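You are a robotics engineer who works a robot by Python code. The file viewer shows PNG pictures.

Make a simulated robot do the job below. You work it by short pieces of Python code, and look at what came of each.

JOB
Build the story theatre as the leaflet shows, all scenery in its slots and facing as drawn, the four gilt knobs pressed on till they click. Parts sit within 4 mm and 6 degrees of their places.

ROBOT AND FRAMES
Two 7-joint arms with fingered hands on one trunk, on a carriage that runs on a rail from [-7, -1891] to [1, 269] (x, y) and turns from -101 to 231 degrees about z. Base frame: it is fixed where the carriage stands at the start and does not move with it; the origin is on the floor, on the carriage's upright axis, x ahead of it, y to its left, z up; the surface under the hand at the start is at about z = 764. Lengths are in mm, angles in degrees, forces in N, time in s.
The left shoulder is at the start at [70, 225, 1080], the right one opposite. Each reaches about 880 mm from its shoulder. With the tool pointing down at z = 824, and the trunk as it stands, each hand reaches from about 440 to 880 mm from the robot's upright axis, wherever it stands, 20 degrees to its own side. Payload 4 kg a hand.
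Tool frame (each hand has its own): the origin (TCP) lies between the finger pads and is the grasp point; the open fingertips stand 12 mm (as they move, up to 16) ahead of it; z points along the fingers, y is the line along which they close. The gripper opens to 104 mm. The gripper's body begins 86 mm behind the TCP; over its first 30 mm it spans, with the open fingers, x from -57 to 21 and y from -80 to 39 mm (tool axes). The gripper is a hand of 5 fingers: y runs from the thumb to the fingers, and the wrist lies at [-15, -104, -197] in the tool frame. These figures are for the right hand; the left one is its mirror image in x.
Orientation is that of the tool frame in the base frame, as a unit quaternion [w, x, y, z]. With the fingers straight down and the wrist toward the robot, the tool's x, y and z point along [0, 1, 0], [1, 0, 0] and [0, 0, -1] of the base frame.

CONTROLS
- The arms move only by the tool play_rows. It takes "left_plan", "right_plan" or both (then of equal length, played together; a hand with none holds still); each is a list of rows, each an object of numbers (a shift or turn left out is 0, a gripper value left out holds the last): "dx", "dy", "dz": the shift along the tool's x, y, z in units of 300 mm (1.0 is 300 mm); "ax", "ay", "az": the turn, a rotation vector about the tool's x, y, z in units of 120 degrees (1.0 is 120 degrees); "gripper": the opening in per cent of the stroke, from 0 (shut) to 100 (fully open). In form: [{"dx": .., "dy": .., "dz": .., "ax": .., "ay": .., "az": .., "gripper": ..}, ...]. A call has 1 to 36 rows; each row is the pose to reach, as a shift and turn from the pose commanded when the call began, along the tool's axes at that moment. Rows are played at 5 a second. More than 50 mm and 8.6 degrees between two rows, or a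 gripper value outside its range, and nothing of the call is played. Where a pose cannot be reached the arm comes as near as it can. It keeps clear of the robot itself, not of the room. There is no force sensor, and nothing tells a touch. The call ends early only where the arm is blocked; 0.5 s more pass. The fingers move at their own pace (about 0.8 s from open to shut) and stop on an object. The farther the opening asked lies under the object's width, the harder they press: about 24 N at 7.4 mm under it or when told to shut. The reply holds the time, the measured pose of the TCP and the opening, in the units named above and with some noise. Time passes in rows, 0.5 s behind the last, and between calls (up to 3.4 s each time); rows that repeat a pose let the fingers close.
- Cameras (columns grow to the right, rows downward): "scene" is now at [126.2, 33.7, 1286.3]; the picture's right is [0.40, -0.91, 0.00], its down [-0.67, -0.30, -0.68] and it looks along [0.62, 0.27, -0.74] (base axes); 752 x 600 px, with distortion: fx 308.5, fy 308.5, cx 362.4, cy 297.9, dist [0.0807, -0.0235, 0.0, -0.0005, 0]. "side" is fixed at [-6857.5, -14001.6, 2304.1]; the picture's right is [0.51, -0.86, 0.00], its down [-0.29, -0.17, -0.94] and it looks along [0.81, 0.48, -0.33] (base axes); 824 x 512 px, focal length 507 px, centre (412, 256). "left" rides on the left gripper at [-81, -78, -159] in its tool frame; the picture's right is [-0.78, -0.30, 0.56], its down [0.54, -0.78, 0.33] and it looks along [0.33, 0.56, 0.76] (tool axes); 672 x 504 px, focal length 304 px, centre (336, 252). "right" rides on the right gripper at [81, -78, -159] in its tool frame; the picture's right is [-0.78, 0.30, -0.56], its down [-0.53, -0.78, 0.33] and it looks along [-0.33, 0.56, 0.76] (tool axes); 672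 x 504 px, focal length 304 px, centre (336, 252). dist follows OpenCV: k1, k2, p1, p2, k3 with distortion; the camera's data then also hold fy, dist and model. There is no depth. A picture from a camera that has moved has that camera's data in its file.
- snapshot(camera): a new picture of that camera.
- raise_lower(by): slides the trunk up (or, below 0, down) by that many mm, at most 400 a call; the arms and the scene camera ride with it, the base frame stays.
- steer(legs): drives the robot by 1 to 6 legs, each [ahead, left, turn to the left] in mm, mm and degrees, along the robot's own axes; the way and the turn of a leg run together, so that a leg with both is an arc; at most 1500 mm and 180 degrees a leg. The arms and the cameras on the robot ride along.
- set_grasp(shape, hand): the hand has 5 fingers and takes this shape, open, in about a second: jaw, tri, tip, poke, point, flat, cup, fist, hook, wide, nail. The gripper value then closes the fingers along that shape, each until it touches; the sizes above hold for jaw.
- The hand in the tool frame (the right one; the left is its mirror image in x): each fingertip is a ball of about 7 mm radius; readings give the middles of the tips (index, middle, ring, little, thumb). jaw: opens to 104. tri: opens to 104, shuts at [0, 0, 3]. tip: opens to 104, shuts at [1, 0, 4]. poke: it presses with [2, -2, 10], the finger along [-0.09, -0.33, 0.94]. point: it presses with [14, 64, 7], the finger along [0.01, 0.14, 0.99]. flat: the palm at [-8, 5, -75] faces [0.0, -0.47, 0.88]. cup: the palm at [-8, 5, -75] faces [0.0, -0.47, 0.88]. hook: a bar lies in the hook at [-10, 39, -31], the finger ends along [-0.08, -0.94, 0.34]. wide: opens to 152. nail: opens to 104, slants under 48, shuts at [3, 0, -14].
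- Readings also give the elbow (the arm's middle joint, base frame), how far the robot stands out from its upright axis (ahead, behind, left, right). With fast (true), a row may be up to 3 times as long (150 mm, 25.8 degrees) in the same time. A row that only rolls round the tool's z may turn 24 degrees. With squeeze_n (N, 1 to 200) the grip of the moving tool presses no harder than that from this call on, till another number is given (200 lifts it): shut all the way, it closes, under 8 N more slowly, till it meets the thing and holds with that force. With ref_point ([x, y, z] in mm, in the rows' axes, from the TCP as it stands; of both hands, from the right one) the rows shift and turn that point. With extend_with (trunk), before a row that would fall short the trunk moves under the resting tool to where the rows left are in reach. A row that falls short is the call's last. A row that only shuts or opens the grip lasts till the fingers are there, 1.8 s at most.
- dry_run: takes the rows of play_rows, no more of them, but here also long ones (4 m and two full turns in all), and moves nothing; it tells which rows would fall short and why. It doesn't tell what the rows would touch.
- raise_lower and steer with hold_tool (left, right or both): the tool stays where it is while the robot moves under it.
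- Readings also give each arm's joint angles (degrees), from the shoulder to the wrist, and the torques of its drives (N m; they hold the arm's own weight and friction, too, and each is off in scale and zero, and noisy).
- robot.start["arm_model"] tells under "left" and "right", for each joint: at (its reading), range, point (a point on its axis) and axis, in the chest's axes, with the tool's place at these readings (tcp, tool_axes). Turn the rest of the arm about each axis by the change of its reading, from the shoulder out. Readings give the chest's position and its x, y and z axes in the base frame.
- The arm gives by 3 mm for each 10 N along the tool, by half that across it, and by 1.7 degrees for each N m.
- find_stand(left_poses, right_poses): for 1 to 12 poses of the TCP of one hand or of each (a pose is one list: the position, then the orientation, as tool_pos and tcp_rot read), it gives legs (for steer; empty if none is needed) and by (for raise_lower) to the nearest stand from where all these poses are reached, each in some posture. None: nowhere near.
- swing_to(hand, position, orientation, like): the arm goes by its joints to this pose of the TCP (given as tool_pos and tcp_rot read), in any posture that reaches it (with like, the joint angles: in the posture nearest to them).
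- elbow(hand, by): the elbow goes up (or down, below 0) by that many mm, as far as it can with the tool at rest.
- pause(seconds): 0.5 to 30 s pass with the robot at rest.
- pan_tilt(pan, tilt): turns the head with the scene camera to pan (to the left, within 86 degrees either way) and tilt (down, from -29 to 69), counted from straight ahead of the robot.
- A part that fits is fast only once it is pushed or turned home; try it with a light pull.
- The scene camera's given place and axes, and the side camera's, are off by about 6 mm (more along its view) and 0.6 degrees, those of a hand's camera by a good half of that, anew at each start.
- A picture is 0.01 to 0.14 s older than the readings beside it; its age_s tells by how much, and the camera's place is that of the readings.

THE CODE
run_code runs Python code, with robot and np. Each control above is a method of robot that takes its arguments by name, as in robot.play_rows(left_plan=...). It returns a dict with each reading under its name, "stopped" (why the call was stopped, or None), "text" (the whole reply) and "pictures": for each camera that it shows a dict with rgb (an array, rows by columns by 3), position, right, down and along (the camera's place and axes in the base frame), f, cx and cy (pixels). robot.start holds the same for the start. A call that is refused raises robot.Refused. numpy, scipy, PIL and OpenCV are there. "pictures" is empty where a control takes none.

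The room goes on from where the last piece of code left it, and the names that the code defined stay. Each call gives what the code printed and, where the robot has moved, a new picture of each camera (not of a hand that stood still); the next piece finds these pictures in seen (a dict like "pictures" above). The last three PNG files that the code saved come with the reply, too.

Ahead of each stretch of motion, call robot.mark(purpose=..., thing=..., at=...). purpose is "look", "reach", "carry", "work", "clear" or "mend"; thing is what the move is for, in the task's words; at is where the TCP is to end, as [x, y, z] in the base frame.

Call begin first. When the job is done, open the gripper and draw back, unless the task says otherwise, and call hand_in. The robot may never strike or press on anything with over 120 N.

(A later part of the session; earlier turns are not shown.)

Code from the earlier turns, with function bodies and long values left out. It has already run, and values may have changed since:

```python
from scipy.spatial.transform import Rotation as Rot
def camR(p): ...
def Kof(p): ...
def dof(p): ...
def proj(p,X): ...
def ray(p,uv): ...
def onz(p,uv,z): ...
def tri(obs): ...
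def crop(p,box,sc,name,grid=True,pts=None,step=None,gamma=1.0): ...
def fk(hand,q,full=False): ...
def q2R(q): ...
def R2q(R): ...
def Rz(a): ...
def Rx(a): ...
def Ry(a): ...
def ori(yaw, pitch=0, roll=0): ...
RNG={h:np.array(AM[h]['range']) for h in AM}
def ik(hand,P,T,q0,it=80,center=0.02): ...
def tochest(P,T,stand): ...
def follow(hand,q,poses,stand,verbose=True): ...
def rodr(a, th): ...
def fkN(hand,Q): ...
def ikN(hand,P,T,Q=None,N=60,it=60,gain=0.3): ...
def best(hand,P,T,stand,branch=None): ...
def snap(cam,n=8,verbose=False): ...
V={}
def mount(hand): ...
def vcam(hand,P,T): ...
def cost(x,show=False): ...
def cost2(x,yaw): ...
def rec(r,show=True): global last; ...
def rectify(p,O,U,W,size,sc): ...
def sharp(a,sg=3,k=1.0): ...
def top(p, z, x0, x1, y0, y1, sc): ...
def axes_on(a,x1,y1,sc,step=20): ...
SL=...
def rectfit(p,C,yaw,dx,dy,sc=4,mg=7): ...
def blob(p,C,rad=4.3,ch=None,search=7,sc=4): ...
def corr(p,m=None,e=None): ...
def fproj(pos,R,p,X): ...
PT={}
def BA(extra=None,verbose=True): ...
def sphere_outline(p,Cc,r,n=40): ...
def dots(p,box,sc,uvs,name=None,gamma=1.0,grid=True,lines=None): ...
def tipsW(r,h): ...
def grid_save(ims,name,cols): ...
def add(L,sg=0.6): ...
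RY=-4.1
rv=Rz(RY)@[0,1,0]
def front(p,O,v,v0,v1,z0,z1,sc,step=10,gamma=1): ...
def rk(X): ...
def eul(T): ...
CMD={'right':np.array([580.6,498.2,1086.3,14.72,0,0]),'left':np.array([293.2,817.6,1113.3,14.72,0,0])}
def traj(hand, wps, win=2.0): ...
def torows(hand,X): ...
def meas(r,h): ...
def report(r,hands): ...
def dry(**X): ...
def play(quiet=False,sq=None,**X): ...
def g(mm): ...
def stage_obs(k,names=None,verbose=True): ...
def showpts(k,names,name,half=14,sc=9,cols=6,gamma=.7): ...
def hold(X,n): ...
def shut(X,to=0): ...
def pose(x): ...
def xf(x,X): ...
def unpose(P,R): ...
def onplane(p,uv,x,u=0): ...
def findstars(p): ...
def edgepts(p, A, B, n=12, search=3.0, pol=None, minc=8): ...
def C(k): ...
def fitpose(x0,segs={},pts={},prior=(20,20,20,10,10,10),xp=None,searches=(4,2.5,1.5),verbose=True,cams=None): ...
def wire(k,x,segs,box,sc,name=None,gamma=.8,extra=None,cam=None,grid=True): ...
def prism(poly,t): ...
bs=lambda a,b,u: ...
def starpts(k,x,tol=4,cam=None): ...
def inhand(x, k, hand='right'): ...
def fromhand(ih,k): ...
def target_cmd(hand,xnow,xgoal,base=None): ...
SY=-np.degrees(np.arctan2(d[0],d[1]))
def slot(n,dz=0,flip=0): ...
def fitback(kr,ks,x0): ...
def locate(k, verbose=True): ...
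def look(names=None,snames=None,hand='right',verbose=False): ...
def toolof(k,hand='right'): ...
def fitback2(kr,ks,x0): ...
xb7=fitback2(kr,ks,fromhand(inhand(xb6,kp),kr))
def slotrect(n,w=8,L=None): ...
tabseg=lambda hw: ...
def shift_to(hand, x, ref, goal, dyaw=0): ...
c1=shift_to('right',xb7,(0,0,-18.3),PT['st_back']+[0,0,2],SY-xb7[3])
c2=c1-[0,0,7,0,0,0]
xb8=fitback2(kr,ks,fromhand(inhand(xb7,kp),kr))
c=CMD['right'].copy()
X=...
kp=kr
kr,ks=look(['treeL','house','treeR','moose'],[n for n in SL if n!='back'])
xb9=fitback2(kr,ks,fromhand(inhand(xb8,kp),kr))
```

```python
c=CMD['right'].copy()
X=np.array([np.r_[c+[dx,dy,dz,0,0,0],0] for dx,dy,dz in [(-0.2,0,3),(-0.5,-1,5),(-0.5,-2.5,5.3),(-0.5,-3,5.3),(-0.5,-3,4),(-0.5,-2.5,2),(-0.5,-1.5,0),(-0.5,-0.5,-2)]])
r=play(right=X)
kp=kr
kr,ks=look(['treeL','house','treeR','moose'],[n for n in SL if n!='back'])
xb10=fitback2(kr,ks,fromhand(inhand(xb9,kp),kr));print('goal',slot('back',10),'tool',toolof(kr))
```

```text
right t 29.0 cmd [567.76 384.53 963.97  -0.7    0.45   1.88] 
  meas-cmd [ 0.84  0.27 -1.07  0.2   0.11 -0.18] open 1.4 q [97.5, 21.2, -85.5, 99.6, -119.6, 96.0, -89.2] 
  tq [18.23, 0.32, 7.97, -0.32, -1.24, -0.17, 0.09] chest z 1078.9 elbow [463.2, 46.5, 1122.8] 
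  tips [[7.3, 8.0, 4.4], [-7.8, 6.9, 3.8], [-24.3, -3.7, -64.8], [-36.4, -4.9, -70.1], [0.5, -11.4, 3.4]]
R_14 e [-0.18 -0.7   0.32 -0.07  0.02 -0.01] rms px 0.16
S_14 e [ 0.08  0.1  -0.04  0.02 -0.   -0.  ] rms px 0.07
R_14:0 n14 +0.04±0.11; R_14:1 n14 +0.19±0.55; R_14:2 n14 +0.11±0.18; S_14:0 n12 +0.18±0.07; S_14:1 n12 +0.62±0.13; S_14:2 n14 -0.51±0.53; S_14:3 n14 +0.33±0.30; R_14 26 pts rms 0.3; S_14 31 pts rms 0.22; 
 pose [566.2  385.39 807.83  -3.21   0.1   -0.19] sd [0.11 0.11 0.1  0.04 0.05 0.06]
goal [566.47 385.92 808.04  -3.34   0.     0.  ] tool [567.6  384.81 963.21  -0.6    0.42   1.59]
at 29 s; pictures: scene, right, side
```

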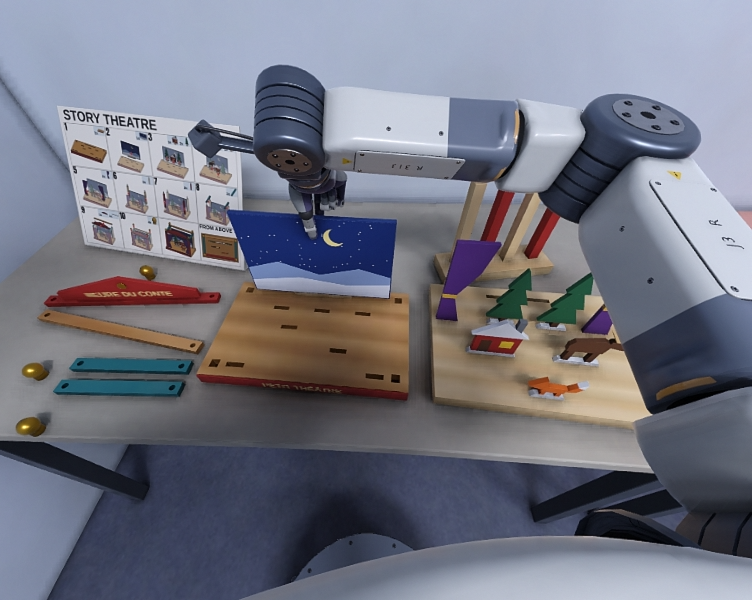

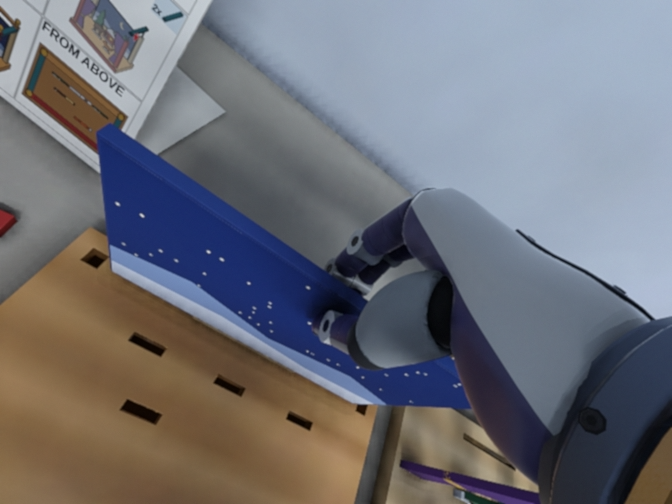

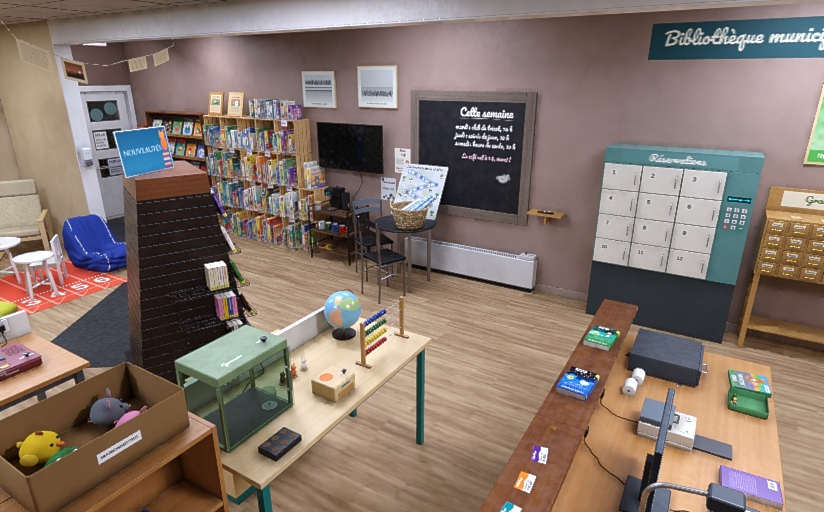

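```python
c=CMD['right']+[0.2,0.5,-12.2,0,0,0]
r=play(right=traj('right',[(c,None,4)],win=1.5))
kp=kr
kr,ks=look(['treeL','house','treeR','moose'],[n for n in SL if n!='back'])
xb11=fitback2(kr,ks,fromhand(inhand(xb10,kp),kr));print('goal',slot('back',0),'tool',toolof(kr))
FIN={'back':xb11}
# where the finger joints lie when shut
def intool(k,uv,xt,hand='right'):
    t=toolof(k,hand);T=ori(*t[3:]);p=C(k);o=T.T@(p['position']-t[:3]);d=ray(p,uv)@T;return o+d*((xt-o[0])/d[:,0])[:,None]
print(intool('R3',[(352.7,240.7),(327.5,267.5)],19.5))
t=toolof('R4');T=ori(*t[3:])
for n,uv5,uv7 in [('ring low',(604,188),(322,202)),('little low',(617,184),(331,202))]:
    o=[]
    for ks_,kr_,uv in(('S5','R4',uv5),('S7','R6',uv7)):
        t=toolof(kr_);T=ori(*t[3:]);p=dict(C(ks_));R=T.T@camR(p);p.update(position=T.T@(p['position']-t[:3]),right=R[:,0],down=R[:,1],along=R[:,2]);o.append((p,uv))
    print(n,tri(o))
```

```text
right t 30.1 cmd [567.96 385.03 951.77  -0.7    0.45   1.88] 
  meas-cmd [-0.56 -0.73  2.93  0.2   0.2  -0.1 ] open 1.5 q [96.7, 21.4, -86.1, 100.1, -120.5, 95.3, -88.5] 
  tq [14.79, 0.58, 5.38, -0.74, -0.38, 0.43, -0.01] chest z 1078.5 elbow [463.9, 46.0, 1119.3] 
  tips [[7.3, 8.0, 4.4], [-8.0, 7.5, 3.8], [-24.3, -3.7, -64.8], [-36.4, -4.9, -70.1], [0.5, -11.4, 3.4]]
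R_15 e [ 0.23 -0.55  0.27 -0.04 -0.03 -0.  ] rms px 0.16
S_15 e [ 0.02  0.14 -0.05  0.03  0.   -0.02] rms px 0.07
R_15:0 n14 +0.09±0.08; R_15:1 n14 +0.21±0.52; R_15:2 n14 +0.16±0.21; S_15:0 n12 +0.05±0.10; S_15:1 n12 +0.59±0.11; S_15:2 n14 -0.51±0.56; S_15:3 n14 +0.39±0.28; R_15 26 pts rms 0.29; S_15 31 pts rms 0.31; 
 pose [566.21 385.06 799.72  -3.25  -0.13  -0.34] sd [0.11 0.11 0.1  0.04 0.05 0.06]
goal [566.47 385.92 798.04  -3.34   0.     0.  ] tool [566.98 384.69 954.64  -0.54   0.63   1.75]
[[ 19.5   25.12 -36.01]
 [ 19.5   13.68 -16.35]]
ring low (array([-23.31, -14.29, -51.57]), [array([ 0.1, -0.4]), array([0. , 0.4])])
little low (array([-37.14, -14.26, -55.19]), [array([-0.3,  1.4]), array([-0.1, -1.3])])
at 30 s; pictures: scene, right, side
```

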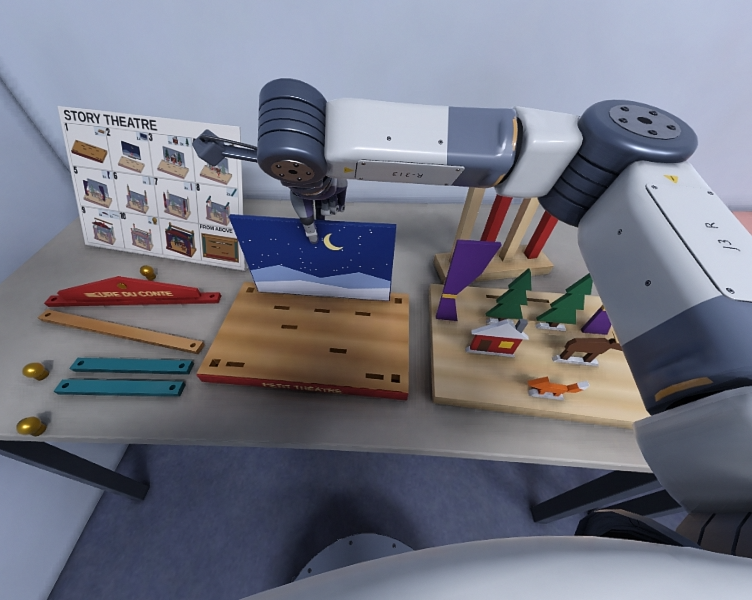

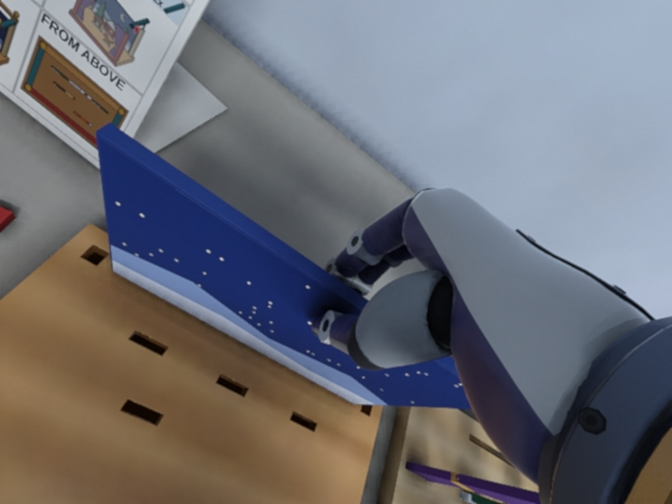

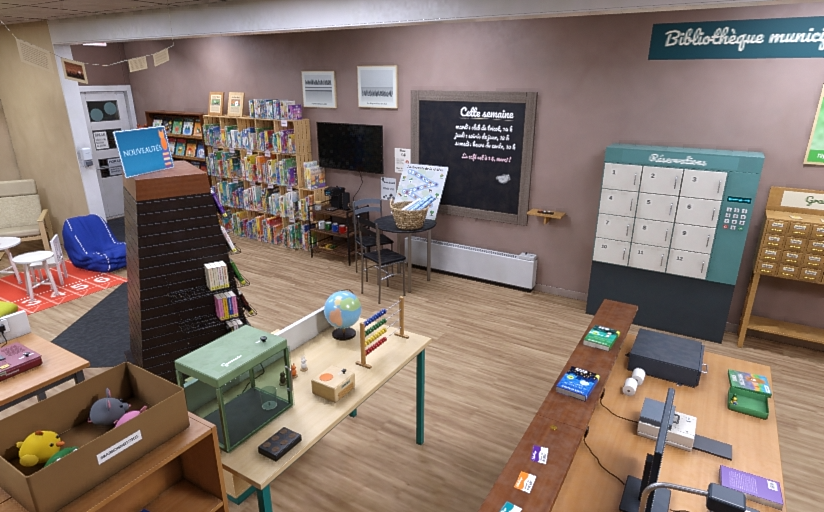

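```python
add([('S5','rsL',(485.5,296)),('S5','rsR',(548.5,301))],0.6)
for z in (791,793,795):
    print(z,[ (k,rectfit(C(k),[576.8,-17,z],RY,8,120)) for k in('R4','R5','R_15')])
for k in('S0','S3','S1'):
    for z in(792,794,796):print(k,z,onz(C(k),{'S0':(342.3,373),'S3':(434.8,396.3),'S1':(570,496)}[k],z))
stn=(263.2,14.75,1080)
def rkW(u,v,h): return RO2+Rz(RY)@[u,v,h]
RO2=np.array([577.2,-17.0,793.8])
pp=[('tree1',rkW(-70.5,44.5,110),ori(-4,6)),('tree2',rkW(-70.5,-44.5,110),ori(-4,6)),('house',rkW(-141,74.5,74),ori(-4,6)),('moose',rkW(-141,-62,56),ori(-4,0)),('fox',rkW(-211.5,0,36),ori(-4,0)),('curt1',rkW(-70.5,146,170),ori(-4)),
('treeL',PT['st_treeL']+[0,0,110],ori(-3,6)),('treeR',PT['st_treeR']+[0,0,110],ori(-3,6)),('houseS',PT['st_house']+[0,0,74],ori(-3,6)),('mooseS',PT['st_moose']+[0,0,56],ori(-3)),('foxS',PT['st_fox']+[0,0,36],ori(-3)),('curtL',PT['st_curtL']+[0,0,170],ori(-3))]
print([p[0] for p in pp])
for st in [stn,(263,14.75,1180),(263,14.75,1260),(263,8,1180),(263,0,1180),(263,22,1200)]:
    print(st,[None if a is None else int(a[1]) for a in [best('right',P,T,st,1) for n,P,T in pp]])
```

```text
791 [('R4', (array([576.38, -15.9 , 791.  ]), np.float64(4.7524597403317), np.float64(122.21700878300764))), ('R5', (array([578.22, -21.58, 791.  ]), np.float64(8.011843918404137), np.float64(121.49837309980434))), ('R_15', (array([577.74, -28.39, 791.  ]), np.float64(8.186861812029932), np.float64(130.08223684210526)))]
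793 [('R4', (array([575.98, -15.42, 793.  ]), np.float64(4.714706052269042), np.float64(121.53986257242613))), ('R5', (array([577.71, -18.78, 793.  ]), np.float64(7.959647977400737), np.float64(120.92911720594748))), ('R_15', (array([576.98, -28.17, 793.  ]), np.float64(8.140544776888376), np.float64(129.66176470588238)))]
795 [('R4', (array([575.59, -14.95, 795.  ]), np.float64(4.691092639498287), np.float64(120.86947204968943))), ('R5', (array([577.19, -16.02, 795.  ]), np.float64(7.910529582785972), np.float64(120.36756303157036))), ('R_15', (array([571.57, -92.79, 795.  ]), np.float64(8.085179537618107), np.float64(0.0)))]
S0 792 [[357.18 173.76 792.  ]]
S0 794 [[356.24 173.18 794.  ]]
S0 796 [[355.31 172.59 796.  ]]
S3 792 [[356.34 173.65 792.  ]]
S3 794 [[355.43 174.08 794.  ]]
S3 796 [[354.51 174.51 796.  ]]
S1 792 [[356.88 172.84 792.  ]]
S1 794 [[355.9  173.46 794.  ]]
S1 796 [[354.92 174.09 796.  ]]
['tree1', 'tree2', 'house', 'moose', 'fox', 'curt1', 'treeL', 'treeR', 'houseS', 'mooseS', 'foxS', 'curtL']
(263.2, 14.75, 1080) [3, 7, None, 0, None, 11, 24, 21, 31, 27, 18, 12]
(263, 14.75, 1180) [6, 10, None, 6, None, 9, 23, 23, 29, 25, 24, 10]
(263, 14.75, 1260) [None, 8, None, 7, None, 12, 21, 18, 23, 24, 20, 9]
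(263, 8, 1180) [10, 13, 1, 9, None, 15, 15, 29, 27, 18, 27, 4]
(263, 0, 1180) [16, 18, 4, 13, 0, 21, 6, 32, 18, 10, 22, None]
(263, 22, 1200) [4, 9, None, 7, None, 5, 30, 19, 27, 29, 21, 17]
at 30 s; pictures: none, as the robot has not moved
```

```python
def ikM(hand,Ps,Ts,Q,it=45,gain=0.3):
    lo,hi=RNG[hand].T;mid=(lo+hi)/2;half=(hi-lo)/2;Q=np.array(Q,float)
    for k in range(it):
        p,R,pts,ax=fkN(hand,Q)
        e=np.c_[(Ps-p)/300,Rot.from_matrix(Ts@R.transpose(0,2,1)).as_rotvec()]
        J=np.concatenate([np.cross(ax,p[:,None]-pts)/300,ax],2).transpose(0,2,1)
        Ji=J.transpose(0,2,1)@np.linalg.inv(J@J.transpose(0,2,1)+1e-3*np.eye(6))
        g_=-((Q-mid)/half)**7*gain*(k<it-8)
        dq=np.einsum('nij,nj->ni',Ji,e)+np.einsum('nij,nj->ni',np.eye(7)-Ji@J,g_)
        n=np.abs(dq).max(1,keepdims=True);dq*=np.minimum(1,0.4/np.maximum(n,1e-9))
        Q=np.clip(Q+np.degrees(dq),lo,hi)
    p,R,pts,ax=fkN(hand,Q)
    err=np.linalg.norm(Ps-p,axis=1)+5*np.degrees(np.linalg.norm(Rot.from_matrix(Ts@R.transpose(0,2,1)).as_rotvec(),axis=1))
    return Q,err,np.minimum(Q-lo,hi-Q).min(1),pts
SEED=np.array([[95,50,-85,110,-115,85,-110],[70,30,-70,110,-120,80,-100],[110,10,-100,90,-110,80,-90]],float)
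def margins(hand,poses,st,seeds=SEED,ret=False):
    Pc=[tochest(P,T,st) for P,T in poses];ns=len(seeds)
    Q,err,mg,pts=ikM(hand,np.repeat([a[0] for a in Pc],ns,0),np.repeat([a[1] for a in Pc],ns,0),np.tile(seeds,(len(poses),1)))
    m=np.where(err<2,mg,-np.minimum(err,99)).reshape(-1,ns)
    return (m.max(1),Q.reshape(-1,ns,7)[np.arange(len(m)),m.argmax(1)]) if ret else m.max(1)
pairs={'treeR':(pp[1][1],pp[7][1],6),'treeL':(pp[0][1],pp[6][1],6),'house':(pp[2][1],pp[8][1],6),'moose':(pp[3][1],pp[9][1],-3),'fox':(pp[4][1],pp[10][1],-5),'curtL':(pp[5][1],pp[11][1],0)}
rolls=[-30,-15,0,15,30,45]
for st in [stn,(263,14.75,1180),(263,7,1080),(263,7,1180),(263,0,1130),(170,14.75,1130),(170,25,1130)]:
    print(st)
    for n,(a,b,pi) in pairs.items():
        m=margins('right',[(P,ori(-4,pi,ro)) for ro in rolls for P in(a,b)],st).reshape(-1,2);print('  ',n.ljust(6),' '.join(f'{int(u):3d}/{int(v):<3d}' for u,v in m))
```

```text
(263.2, 14.75, 1080)
   treeR    3/19    4/23    7/21   12/15   18/10   18/8  
   treeL    6/5     4/15    3/24    5/33    9/27   13/9  
   house  -28/17  -81/24  -99/30  -99/27  -56/16    1/0  
   moose  -32/9   -16/18    2/28    8/33   14/26   18/7  
   fox    -99/20  -99/26  -99/20  -99/13  -16/7     5/0  
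   curtL   15/-60  15/3    11/12    9/20    8/26    8/20 
(263, 14.75, 1180)
   treeR    6/18    7/23   10/24   15/16   22/1    30/-10
   treeL   10/5     7/14    6/22    9/29   13/13   19/-45
   house    4/16   -6/24  -33/29  -65/18  -28/1   -75/-99
   moose    4/9     4/18    7/27   13/28   21/12   29/-61
   fox    -27/19  -61/24  -50/25    1/18    8/0    16/-93
   curtL   16/-67  13/2     9/10    8/17    8/23   10/14 
(263, 7, 1080)
   treeR    9/20    9/26   11/28   15/21   20/16   11/11 
   treeL   12/-44   9/6     8/15    9/24   12/28   17/10 
   house    3/9   -16/18  -46/27  -46/33   -7/18    4/2  
   moose    1/1     2/10    5/19   10/28   16/28   10/9  
   fox    -82/13  -99/22  -99/26  -68/19    0/13    6/3  
   curtL   19/-99  21/-49  17/5    14/12   13/19   13/24 
(263, 7, 1180)
   treeR    9/19   12/26   14/30   18/18   24/4    32/-3 
   treeL   16/-58  12/5    11/14   13/22   17/15   11/-30
   house    9/8     4/17    1/25    0/20  -48/3   -99/-94
   moose    7/0     8/9    10/18   15/26   22/14   30/-39
   fox      1/13  -13/22   -7/31    3/20    9/3    17/-74
   curtL   20/-99  19/-62  15/3    13/10   13/16   15/13 
(263, 0, 1130)
   treeR   15/13   14/23   16/33   19/27   25/14   -5/5  
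   treeL   19/-99  15/-30  14/7    15/15   18/22   23/4  
   house   10/1     5/10    3/19    3/27    6/12   11/-25
   moose    9/-92   8/2    11/11   15/19   21/22  -13/4  
   fox      0/7   -20/15  -20/25    1/26    6/13   13/-10
   curtL   23/-99  25/-99  21/-34  19/5    17/11   18/16 
(170, 14.75, 1130)
   treeR    6/15    3/24    3/30    5/28    9/15   15/-20
   treeL   13/-99   8/-12   4/9     3/17    5/24    1/8  
   house    9/3     2/12  -37/21  -74/29  -69/16  -99/-24
   moose    0/-91 -26/4   -27/13    0/21    5/25   12/6  
   fox    -27/8   -97/17  -99/25  -99/29  -95/16    0/-33
   curtL   19/-99  22/-99  16/-32  11/5     8/12    7/15 
(170, 25, 1130)
   treeR   -4/16  -31/21  -27/26    1/19    6/12   13/-45
   treeL    6/2     1/12  -23/22  -30/30    0/24    5/6  
   house    2/14  -57/21  -99/28  -99/30  -99/13  -67/-46
   moose  -66/7   -99/16  -87/25  -29/33    4/23   11/4  
   fox    -99/17  -99/24  -99/28  -99/21  -99/13   -9/-63
   curtL   14/-99  14/0     8/8     3/16    1/22    0/25
at 30 s; pictures: none, as the robot has not moved
```

```python
rolls=[0,10,20,30,40]
for st in [(268,-3,1120),(268,-3,1200),(268,-7,1080),(268,-7,1160),(268,-11,1120)]:
    print(st)
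    for n,(a,b,pi) in pairs.items():
        m=margins('right',[(P,ori(-4,pi,ro)) for ro in rolls for P in(a,b)],st).reshape(-1,2);print('  ',n.ljust(6),' '.join(f'{int(u):3d}/{int(v):<3d}' for u,v in m))
print(margins('right',[(pairs['house'][0],ori(-4,6,20)),(pairs['fox'][0],ori(-4,-5,20)),(pairs['treeL'][1],ori(-4,6,20))],(268,-7,1160),ret=True))
```

```text
(268, -3, 1120)
   treeR   18/31   20/31   23/25   27/17   19/10 
   treeL   16/4    16/10   18/15   20/20   23/13 
   house    4/17    4/22    5/25    7/14   11/3  
   moose   12/9    15/14   18/20   22/24   11/12 
   fox     -2/23    1/29    4/25    7/16   11/5  
   curtL   24/-60  22/1    21/6    20/10   20/13 
(268, -3, 1200)
   treeR   18/29   24/22   27/13   31/4    11/0  
   treeL   14/3    16/9    21/14   25/14   29/1  
   house    2/15    2/20    6/15   15/3    19/-57
   moose   18/8    20/13   24/18   29/14    5/1  
   fox      6/22    8/24   11/15   15/4    20/-41
   curtL   24/-72  22/0    21/4    21/8    22/12 
(268, -7, 1080)
   treeR   21/27   22/34   25/31   28/25   24/17 
   treeL   19/0    19/6    20/11   22/16   24/19 
   house    6/13    6/19    6/25    8/21   11/11 
   moose   14/5    16/11   19/16   23/21   19/19 
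   fox      0/20    1/26    3/26    6/23   10/13 
   curtL   29/-99  27/-25  25/3    24/7    23/11 
(268, -7, 1160)
   treeR   22/25   24/28   27/20   31/12   18/5  
   treeL   20/0    21/5    22/10   25/15   28/8  
   house   10/12    9/17   11/20   13/10   17/-4 
   moose   17/4    20/10   23/15   27/20   12/8  
   fox      5/19    6/25    9/21   13/11   17/1  
   curtL   27/-99  25/-45  24/1    23/6    24/9  
(268, -11, 1120)
   treeR   24/22   26/28   29/27   32/19   22/12 
   treeL   23/-64  23/1    24/7    26/11   29/14 
   house   10/8    10/14   11/19   13/16   16/6  
   moose   18/0    20/6    23/11   27/16   19/15 
   fox      5/16    6/22    8/28   11/18   15/8  
   curtL   31/-99  29/-89  27/-17  27/3    26/7  
(array([11.22,  9.59, 10.7 ]), array([[  40.17,   61.4 ,  -61.03,  132.78, -150.49,   58.12, -103.37],
       [  38.44,   79.56,  -67.18,  134.41, -138.31,   44.59, -107.87],
       [  92.16,  -12.3 , -106.44,   85.17, -135.97,   65.42,  -62.05]]))
at 30 s; pictures: none, as the robot has not moved
```

```python
print('little PIP, DIP',intool if 0 else '',end='')
t=toolof('R6');T=ori(*t[3:]);p=C('S7');o=T.T@(p['position']-t[:3]);d=ray(p,[(342.5,197),(334.5,197)])@T;print(o+d*((-45-o[0])/d[:,0])[:,None])
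robot.mark(purpose='clear',thing='backdrop',at=[568,385,1030])
c=CMD['right']
r=play(right=traj('right',[(c+[0,0,3,0,0,0],g(18),10),(c+[0,0,12,0,0,0],g(36),10)],win=1),quiet=True)
def body(r): return np.array(r['robot x, y, heading']),r['chest position'][2]
def moved(dz=0,dh=0,dy=0,c0=(0.5,263.3)):
    for h in CMD:
        p=CMD[h][:3]-[c0[0],c0[1],0];CMD[h][:3]=Rz(dh)@p+[c0[0],c0[1]+dy,dz];CMD[h][3]+=dh
r=rec(robot.raise_lower(by=70),False);moved(dz=70);report(r,['right'])
robot.mark(purpose='reach',thing='house',at=[442,67,868])
h0=14.76
r=rec(robot.steer(legs=[[0,0,-21]]),False);print(r['robot x, y, heading'],r['chest axes'])
h1=np.degrees(np.arctan2(r['chest axes'][0][1],r['chest axes'][0][0]));moved(dh=h1-h0);report(r,['right','left'])
```

```text
little PIP, DIP [[-45.    44.09 -26.57]
 [-45.   -23.21 -67.15]]
right t 32.5 cmd [ 567.96  385.03 1033.77   -0.7     0.45    1.88] 
  meas-cmd [ 0.14 -0.53 -1.77  0.2  -0.05 -0.18] open 36.8 q [97.8, 21.2, -85.7, 99.4, -119.3, 95.8, -89.3] 
  tq [18.04, 0.91, 7.17, -0.68, -0.75, 0.04, -0.03] chest z 1146.7 elbow [461.1, 44.8, 1192.9] 
  tips [[8.3, 25.0, 3.7], [-8.5, 25.0, 3.7], [-24.6, -7.3, -55.5], [-36.6, -7.9, -62.6], [0.6, -27.0, 3.0]]
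[0.8, 262.0, -6.4] [[0.994, -0.1098, -0.0001], [0.1098, 0.994, 0.0005], [0.0001, -0.0005, 1.0]]
right t 34.4 cmd [ 573.79  172.95 1033.77  -21.76    0.45    1.88] 
  meas-cmd [ 0.51  0.55 -0.07  0.15  0.14 -0.2 ] open 36.8 q [97.9, 21.2, -85.6, 99.4, -119.3, 95.8, -89.3] 
  tq [17.2, 0.21, 6.68, -0.52, -0.81, -0.05, 0.01] chest z 1147.0 elbow [353.4, -107.0, 1193.5] 
  tips [[8.3, 25.0, 3.7], [-8.5, 25.0, 3.7], [-24.6, -7.3, -55.5], [-36.6, -7.9, -62.6], [0.6, -27.0, 3.0]]
left t 34.4 cmd [ 472.86  675.37 1183.3    -6.34    0.      0.  ] 
  meas-cmd [-0.46 -0.57  0.7   0.02 -0.    0.  ] open 103.7 q [9.6, 94.4, 30.6, 107.5, 94.7, -91.9, 19.7] 
  tq [6.25, 14.87, 5.79, -0.86, -0.4, 0.59, 0.04] chest z 1147.0 elbow [142.0, 817.7, 1185.9] 
  tips [[-6.0, 57.7, 3.0], [10.8, 58.8, 4.1], [27.6, 60.2, 0.3], [43.3, 57.0, -19.1], [0.1, -59.2, 1.9]]
at 34 s; pictures: scene, right, left, side
```

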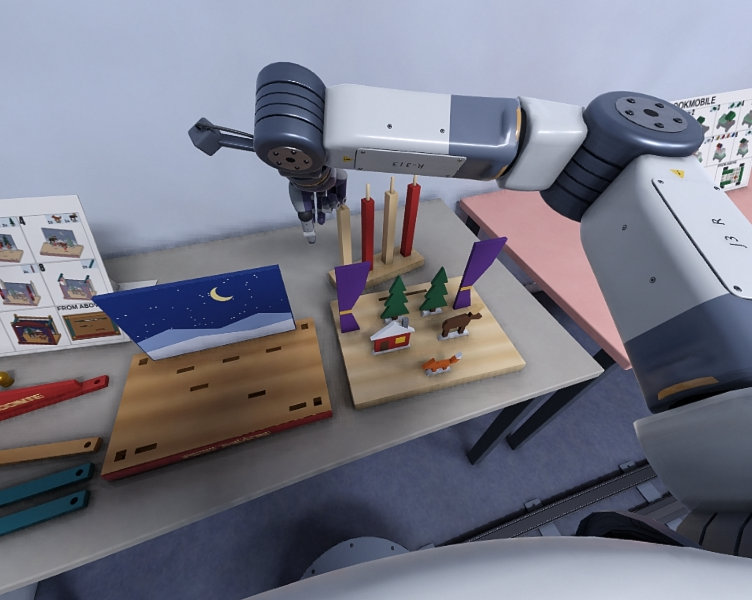

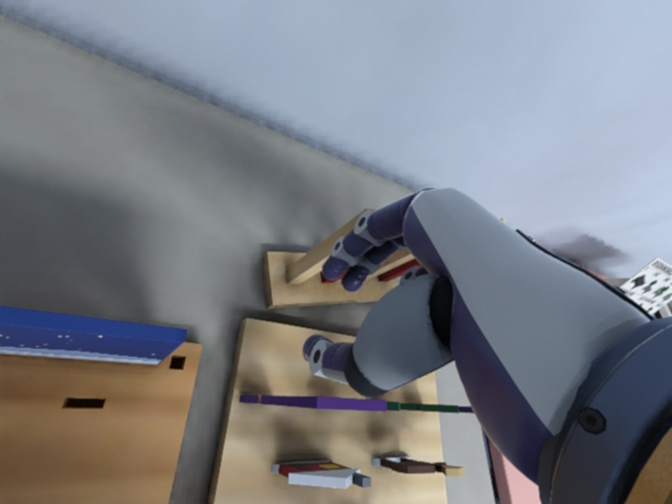

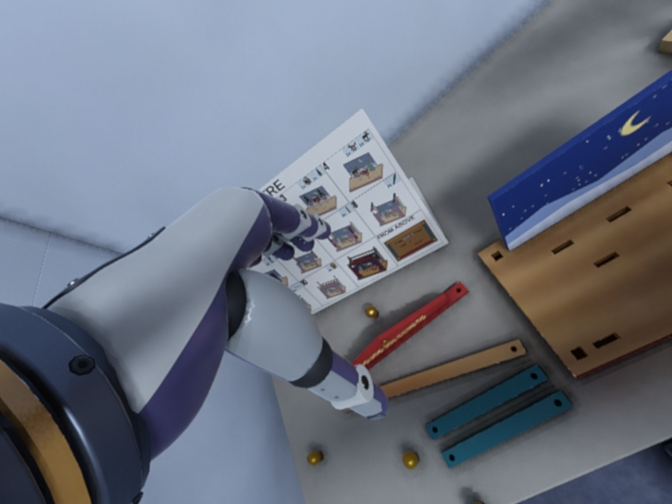

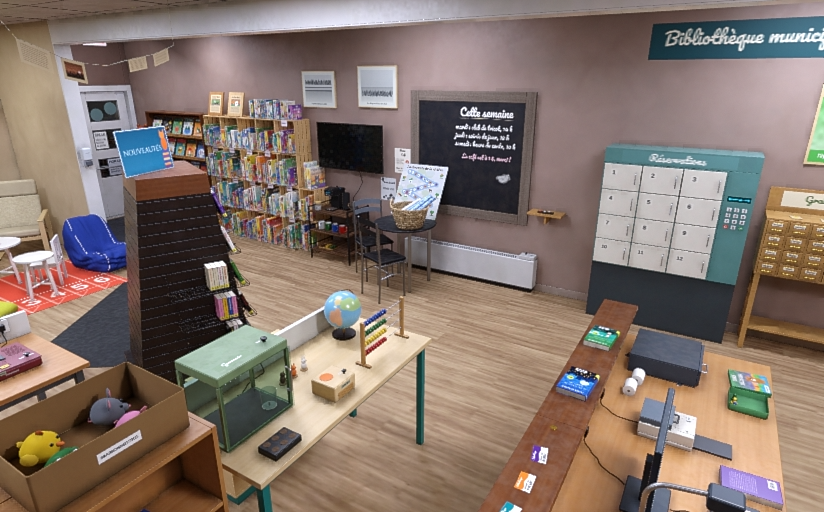

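```python
SN=[n for n in SL if n not in('back','BL','BR')]
kr,ks=look(['treeR','BR'],SN,verbose=True);KR0,KS0=kr,ks
V['L2']=snap('left');add(stage_obs('L2',['treeL','moose','house','FL','curtL','BL']),0.2)
add([('L2',n,proj(C('L2'),blob(C('L2'),PT[n]))[0]) for n in ('hdR','rbR','t1L','t1R','t2L','t2R')],0.3);locate('L2')
x=xb11
for tol in(4,2):x=fitpose(x,pts={k:starpts(k,x,tol) for k in(kr,ks,'L2')},searches=(1,))
crop(V[kr],(225,380,480,504),6,'a.png',gamma=.8)
grid_save([crop(V['S3'],(455,315,540,365),12,None,gamma=.8),crop(V['S0'],(385,315,455,370),12,None,gamma=.8),crop(V[ks],(360,310,425,360),12,None,gamma=.8)],'b.png',2)
```

```text
R_16 BR [-0.15 -0.69] 13.3 13.7
R_16 treeR [-0.13 -0.97] 8.0 29.8
R_16 e [ 0.06  0.44  0.2   0.06 -0.01 -0.  ] rms px 0.1
S_16 FL [-0.33 -0.85] 14.8 14.3
S_16 FR [-0.17 -0.89] 14.8 14.2
S_16 treeL [-0.06 -0.67] 8.6 30.2
S_16 house [-0.02 -0.72] 8.7 30.8
S_16 treeR [-0.23 -1.03] 8.5 30.3
S_16 moose [-0.13 -0.77] 8.7 30.6
S_16 fox [-0.18 -0.72] 8.6 31.0
S_16 curtL [-0.39 -0.95] 8.9 31.1
S_16 curtR [-0.2  -0.74] 8.9 30.1
S_16 e [ 0.15  0.28 -0.1   0.05 -0.    0.  ] rms px 0.06
L2 BL [0.74 0.35] 13.1 13.3
L2 FL [0.91 1.05] 13.4 13.3
L2 treeL [0.83 0.6 ] 7.8 30.0
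L2 house [0.79 1.41] 8.0 30.1
L2 moose [0.29 0.88] 6.9 30.0
L2 curtL [0.91 1.44] 7.5 29.0
L2 e [-0.42 -0.29  0.88 -0.06  0.08  0.1 ] rms px 0.18
R_16 5 pts rms 0.84; S_16 30 pts rms 0.43; L2 23 pts rms 0.73; 
 pose [566.07 385.3  800.04  -3.27  -0.03  -0.25] sd [0.34 0.2  0.14 0.08 0.15 0.08]
R_16 4 pts rms 0.49; S_16 29 pts rms 0.25; L2 22 pts rms 0.47; 
 pose [566.11 385.4  799.96  -3.25  -0.03  -0.19] sd [0.34 0.2  0.14 0.08 0.15 0.08]
at 34 s; pictures: a.png
```

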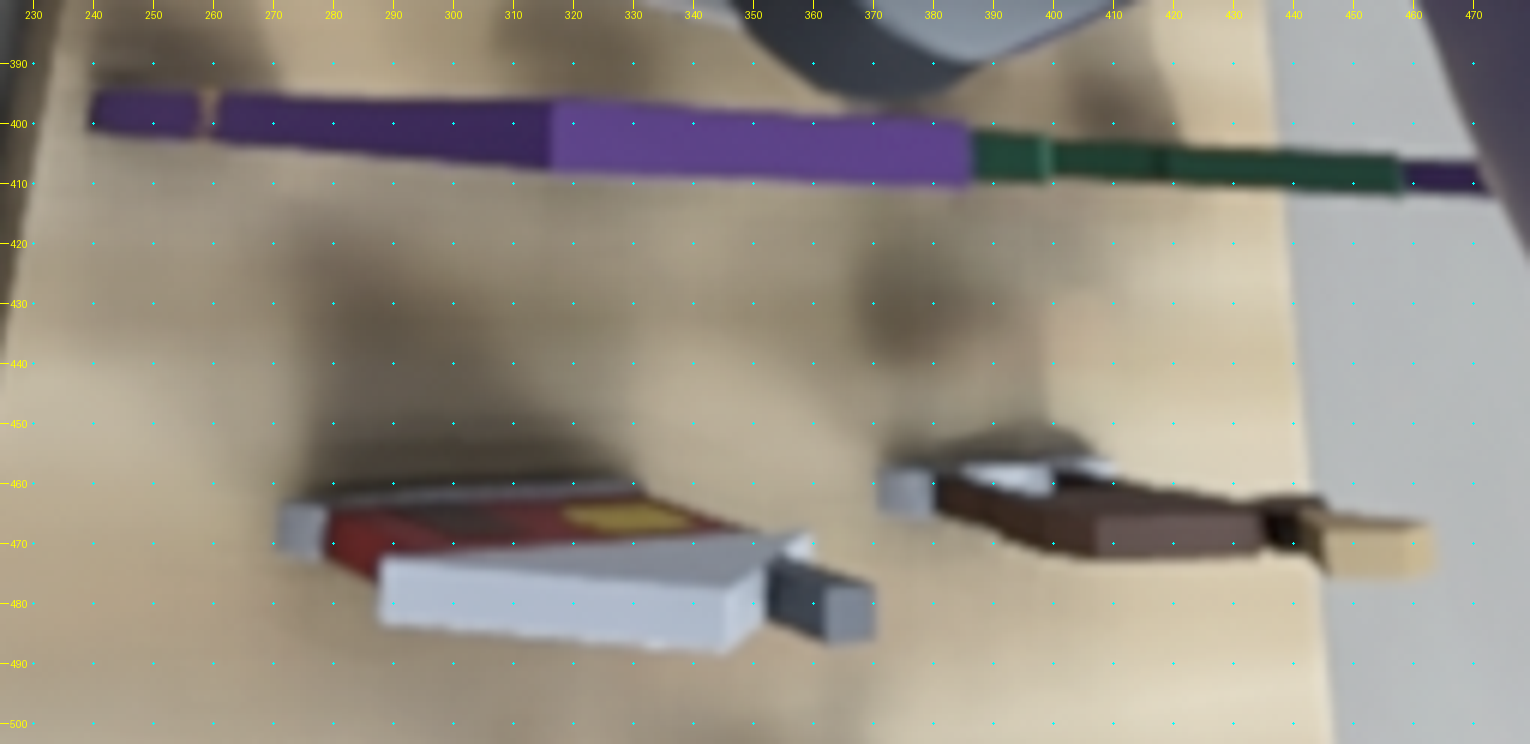

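```python
p=C(KR0)
for n,uv,z in [('curt top',[(316.3,396),(316.3,408),(386.5,399.7),(386.5,410.7)],983.7),('house eave L',[(288,472.5),(287.7,483.5)],850),('house ridge',[(345.5,477.3),(345.3,488.3)],887),('house base L',[(271,463.3),(270.5,471)],798),('moose back',[(407,465),(407,472.5)],856)]:
    print(n,[Rz(RY).T@(X-RO2) for X in onz(p,uv,z)])
ims=[front(C(k),rkW(-141-4,74.5,0),rv,-60,60,-10,110,6,gamma=.8) for k in('S0','S3','S1',KS0)]
grid_save(ims,'a.png',2)
ims=[front(C(k),rkW(-141-4,-65.5,0),rv,-60,60,-10,110,6,gamma=.8) for k in('S0','S3')]+[front(C(k),rkW(-211.5-4,0,0),rv,-50,50,-10,70,7.2,gamma=.8) for k in('S0','S3')]
grid_save(ims,'b.png',2)
```

```text
curt top [array([-66.27, 167.72, 189.9 ]), array([-73.86, 167.09, 189.9 ]), array([-65.91, 102.53, 189.9 ]), array([-73.84, 102.84, 189.9 ])]
house eave L [array([-135.6 ,  120.69,   56.2 ]), array([-144.74,  119.88,   56.2 ])]
house ridge [array([-135.82,   74.94,   93.2 ]), array([-144.65,   74.86,   93.2 ])]
house base L [array([-135.59,  118.62,    4.2 ]), array([-142.93,  118.14,    4.2 ])]
moose back [array([-135.35,  -38.47,   62.2 ]), array([-143.  ,  -37.84,   62.2 ])]
at 34 s; pictures: a.png, b.png
```

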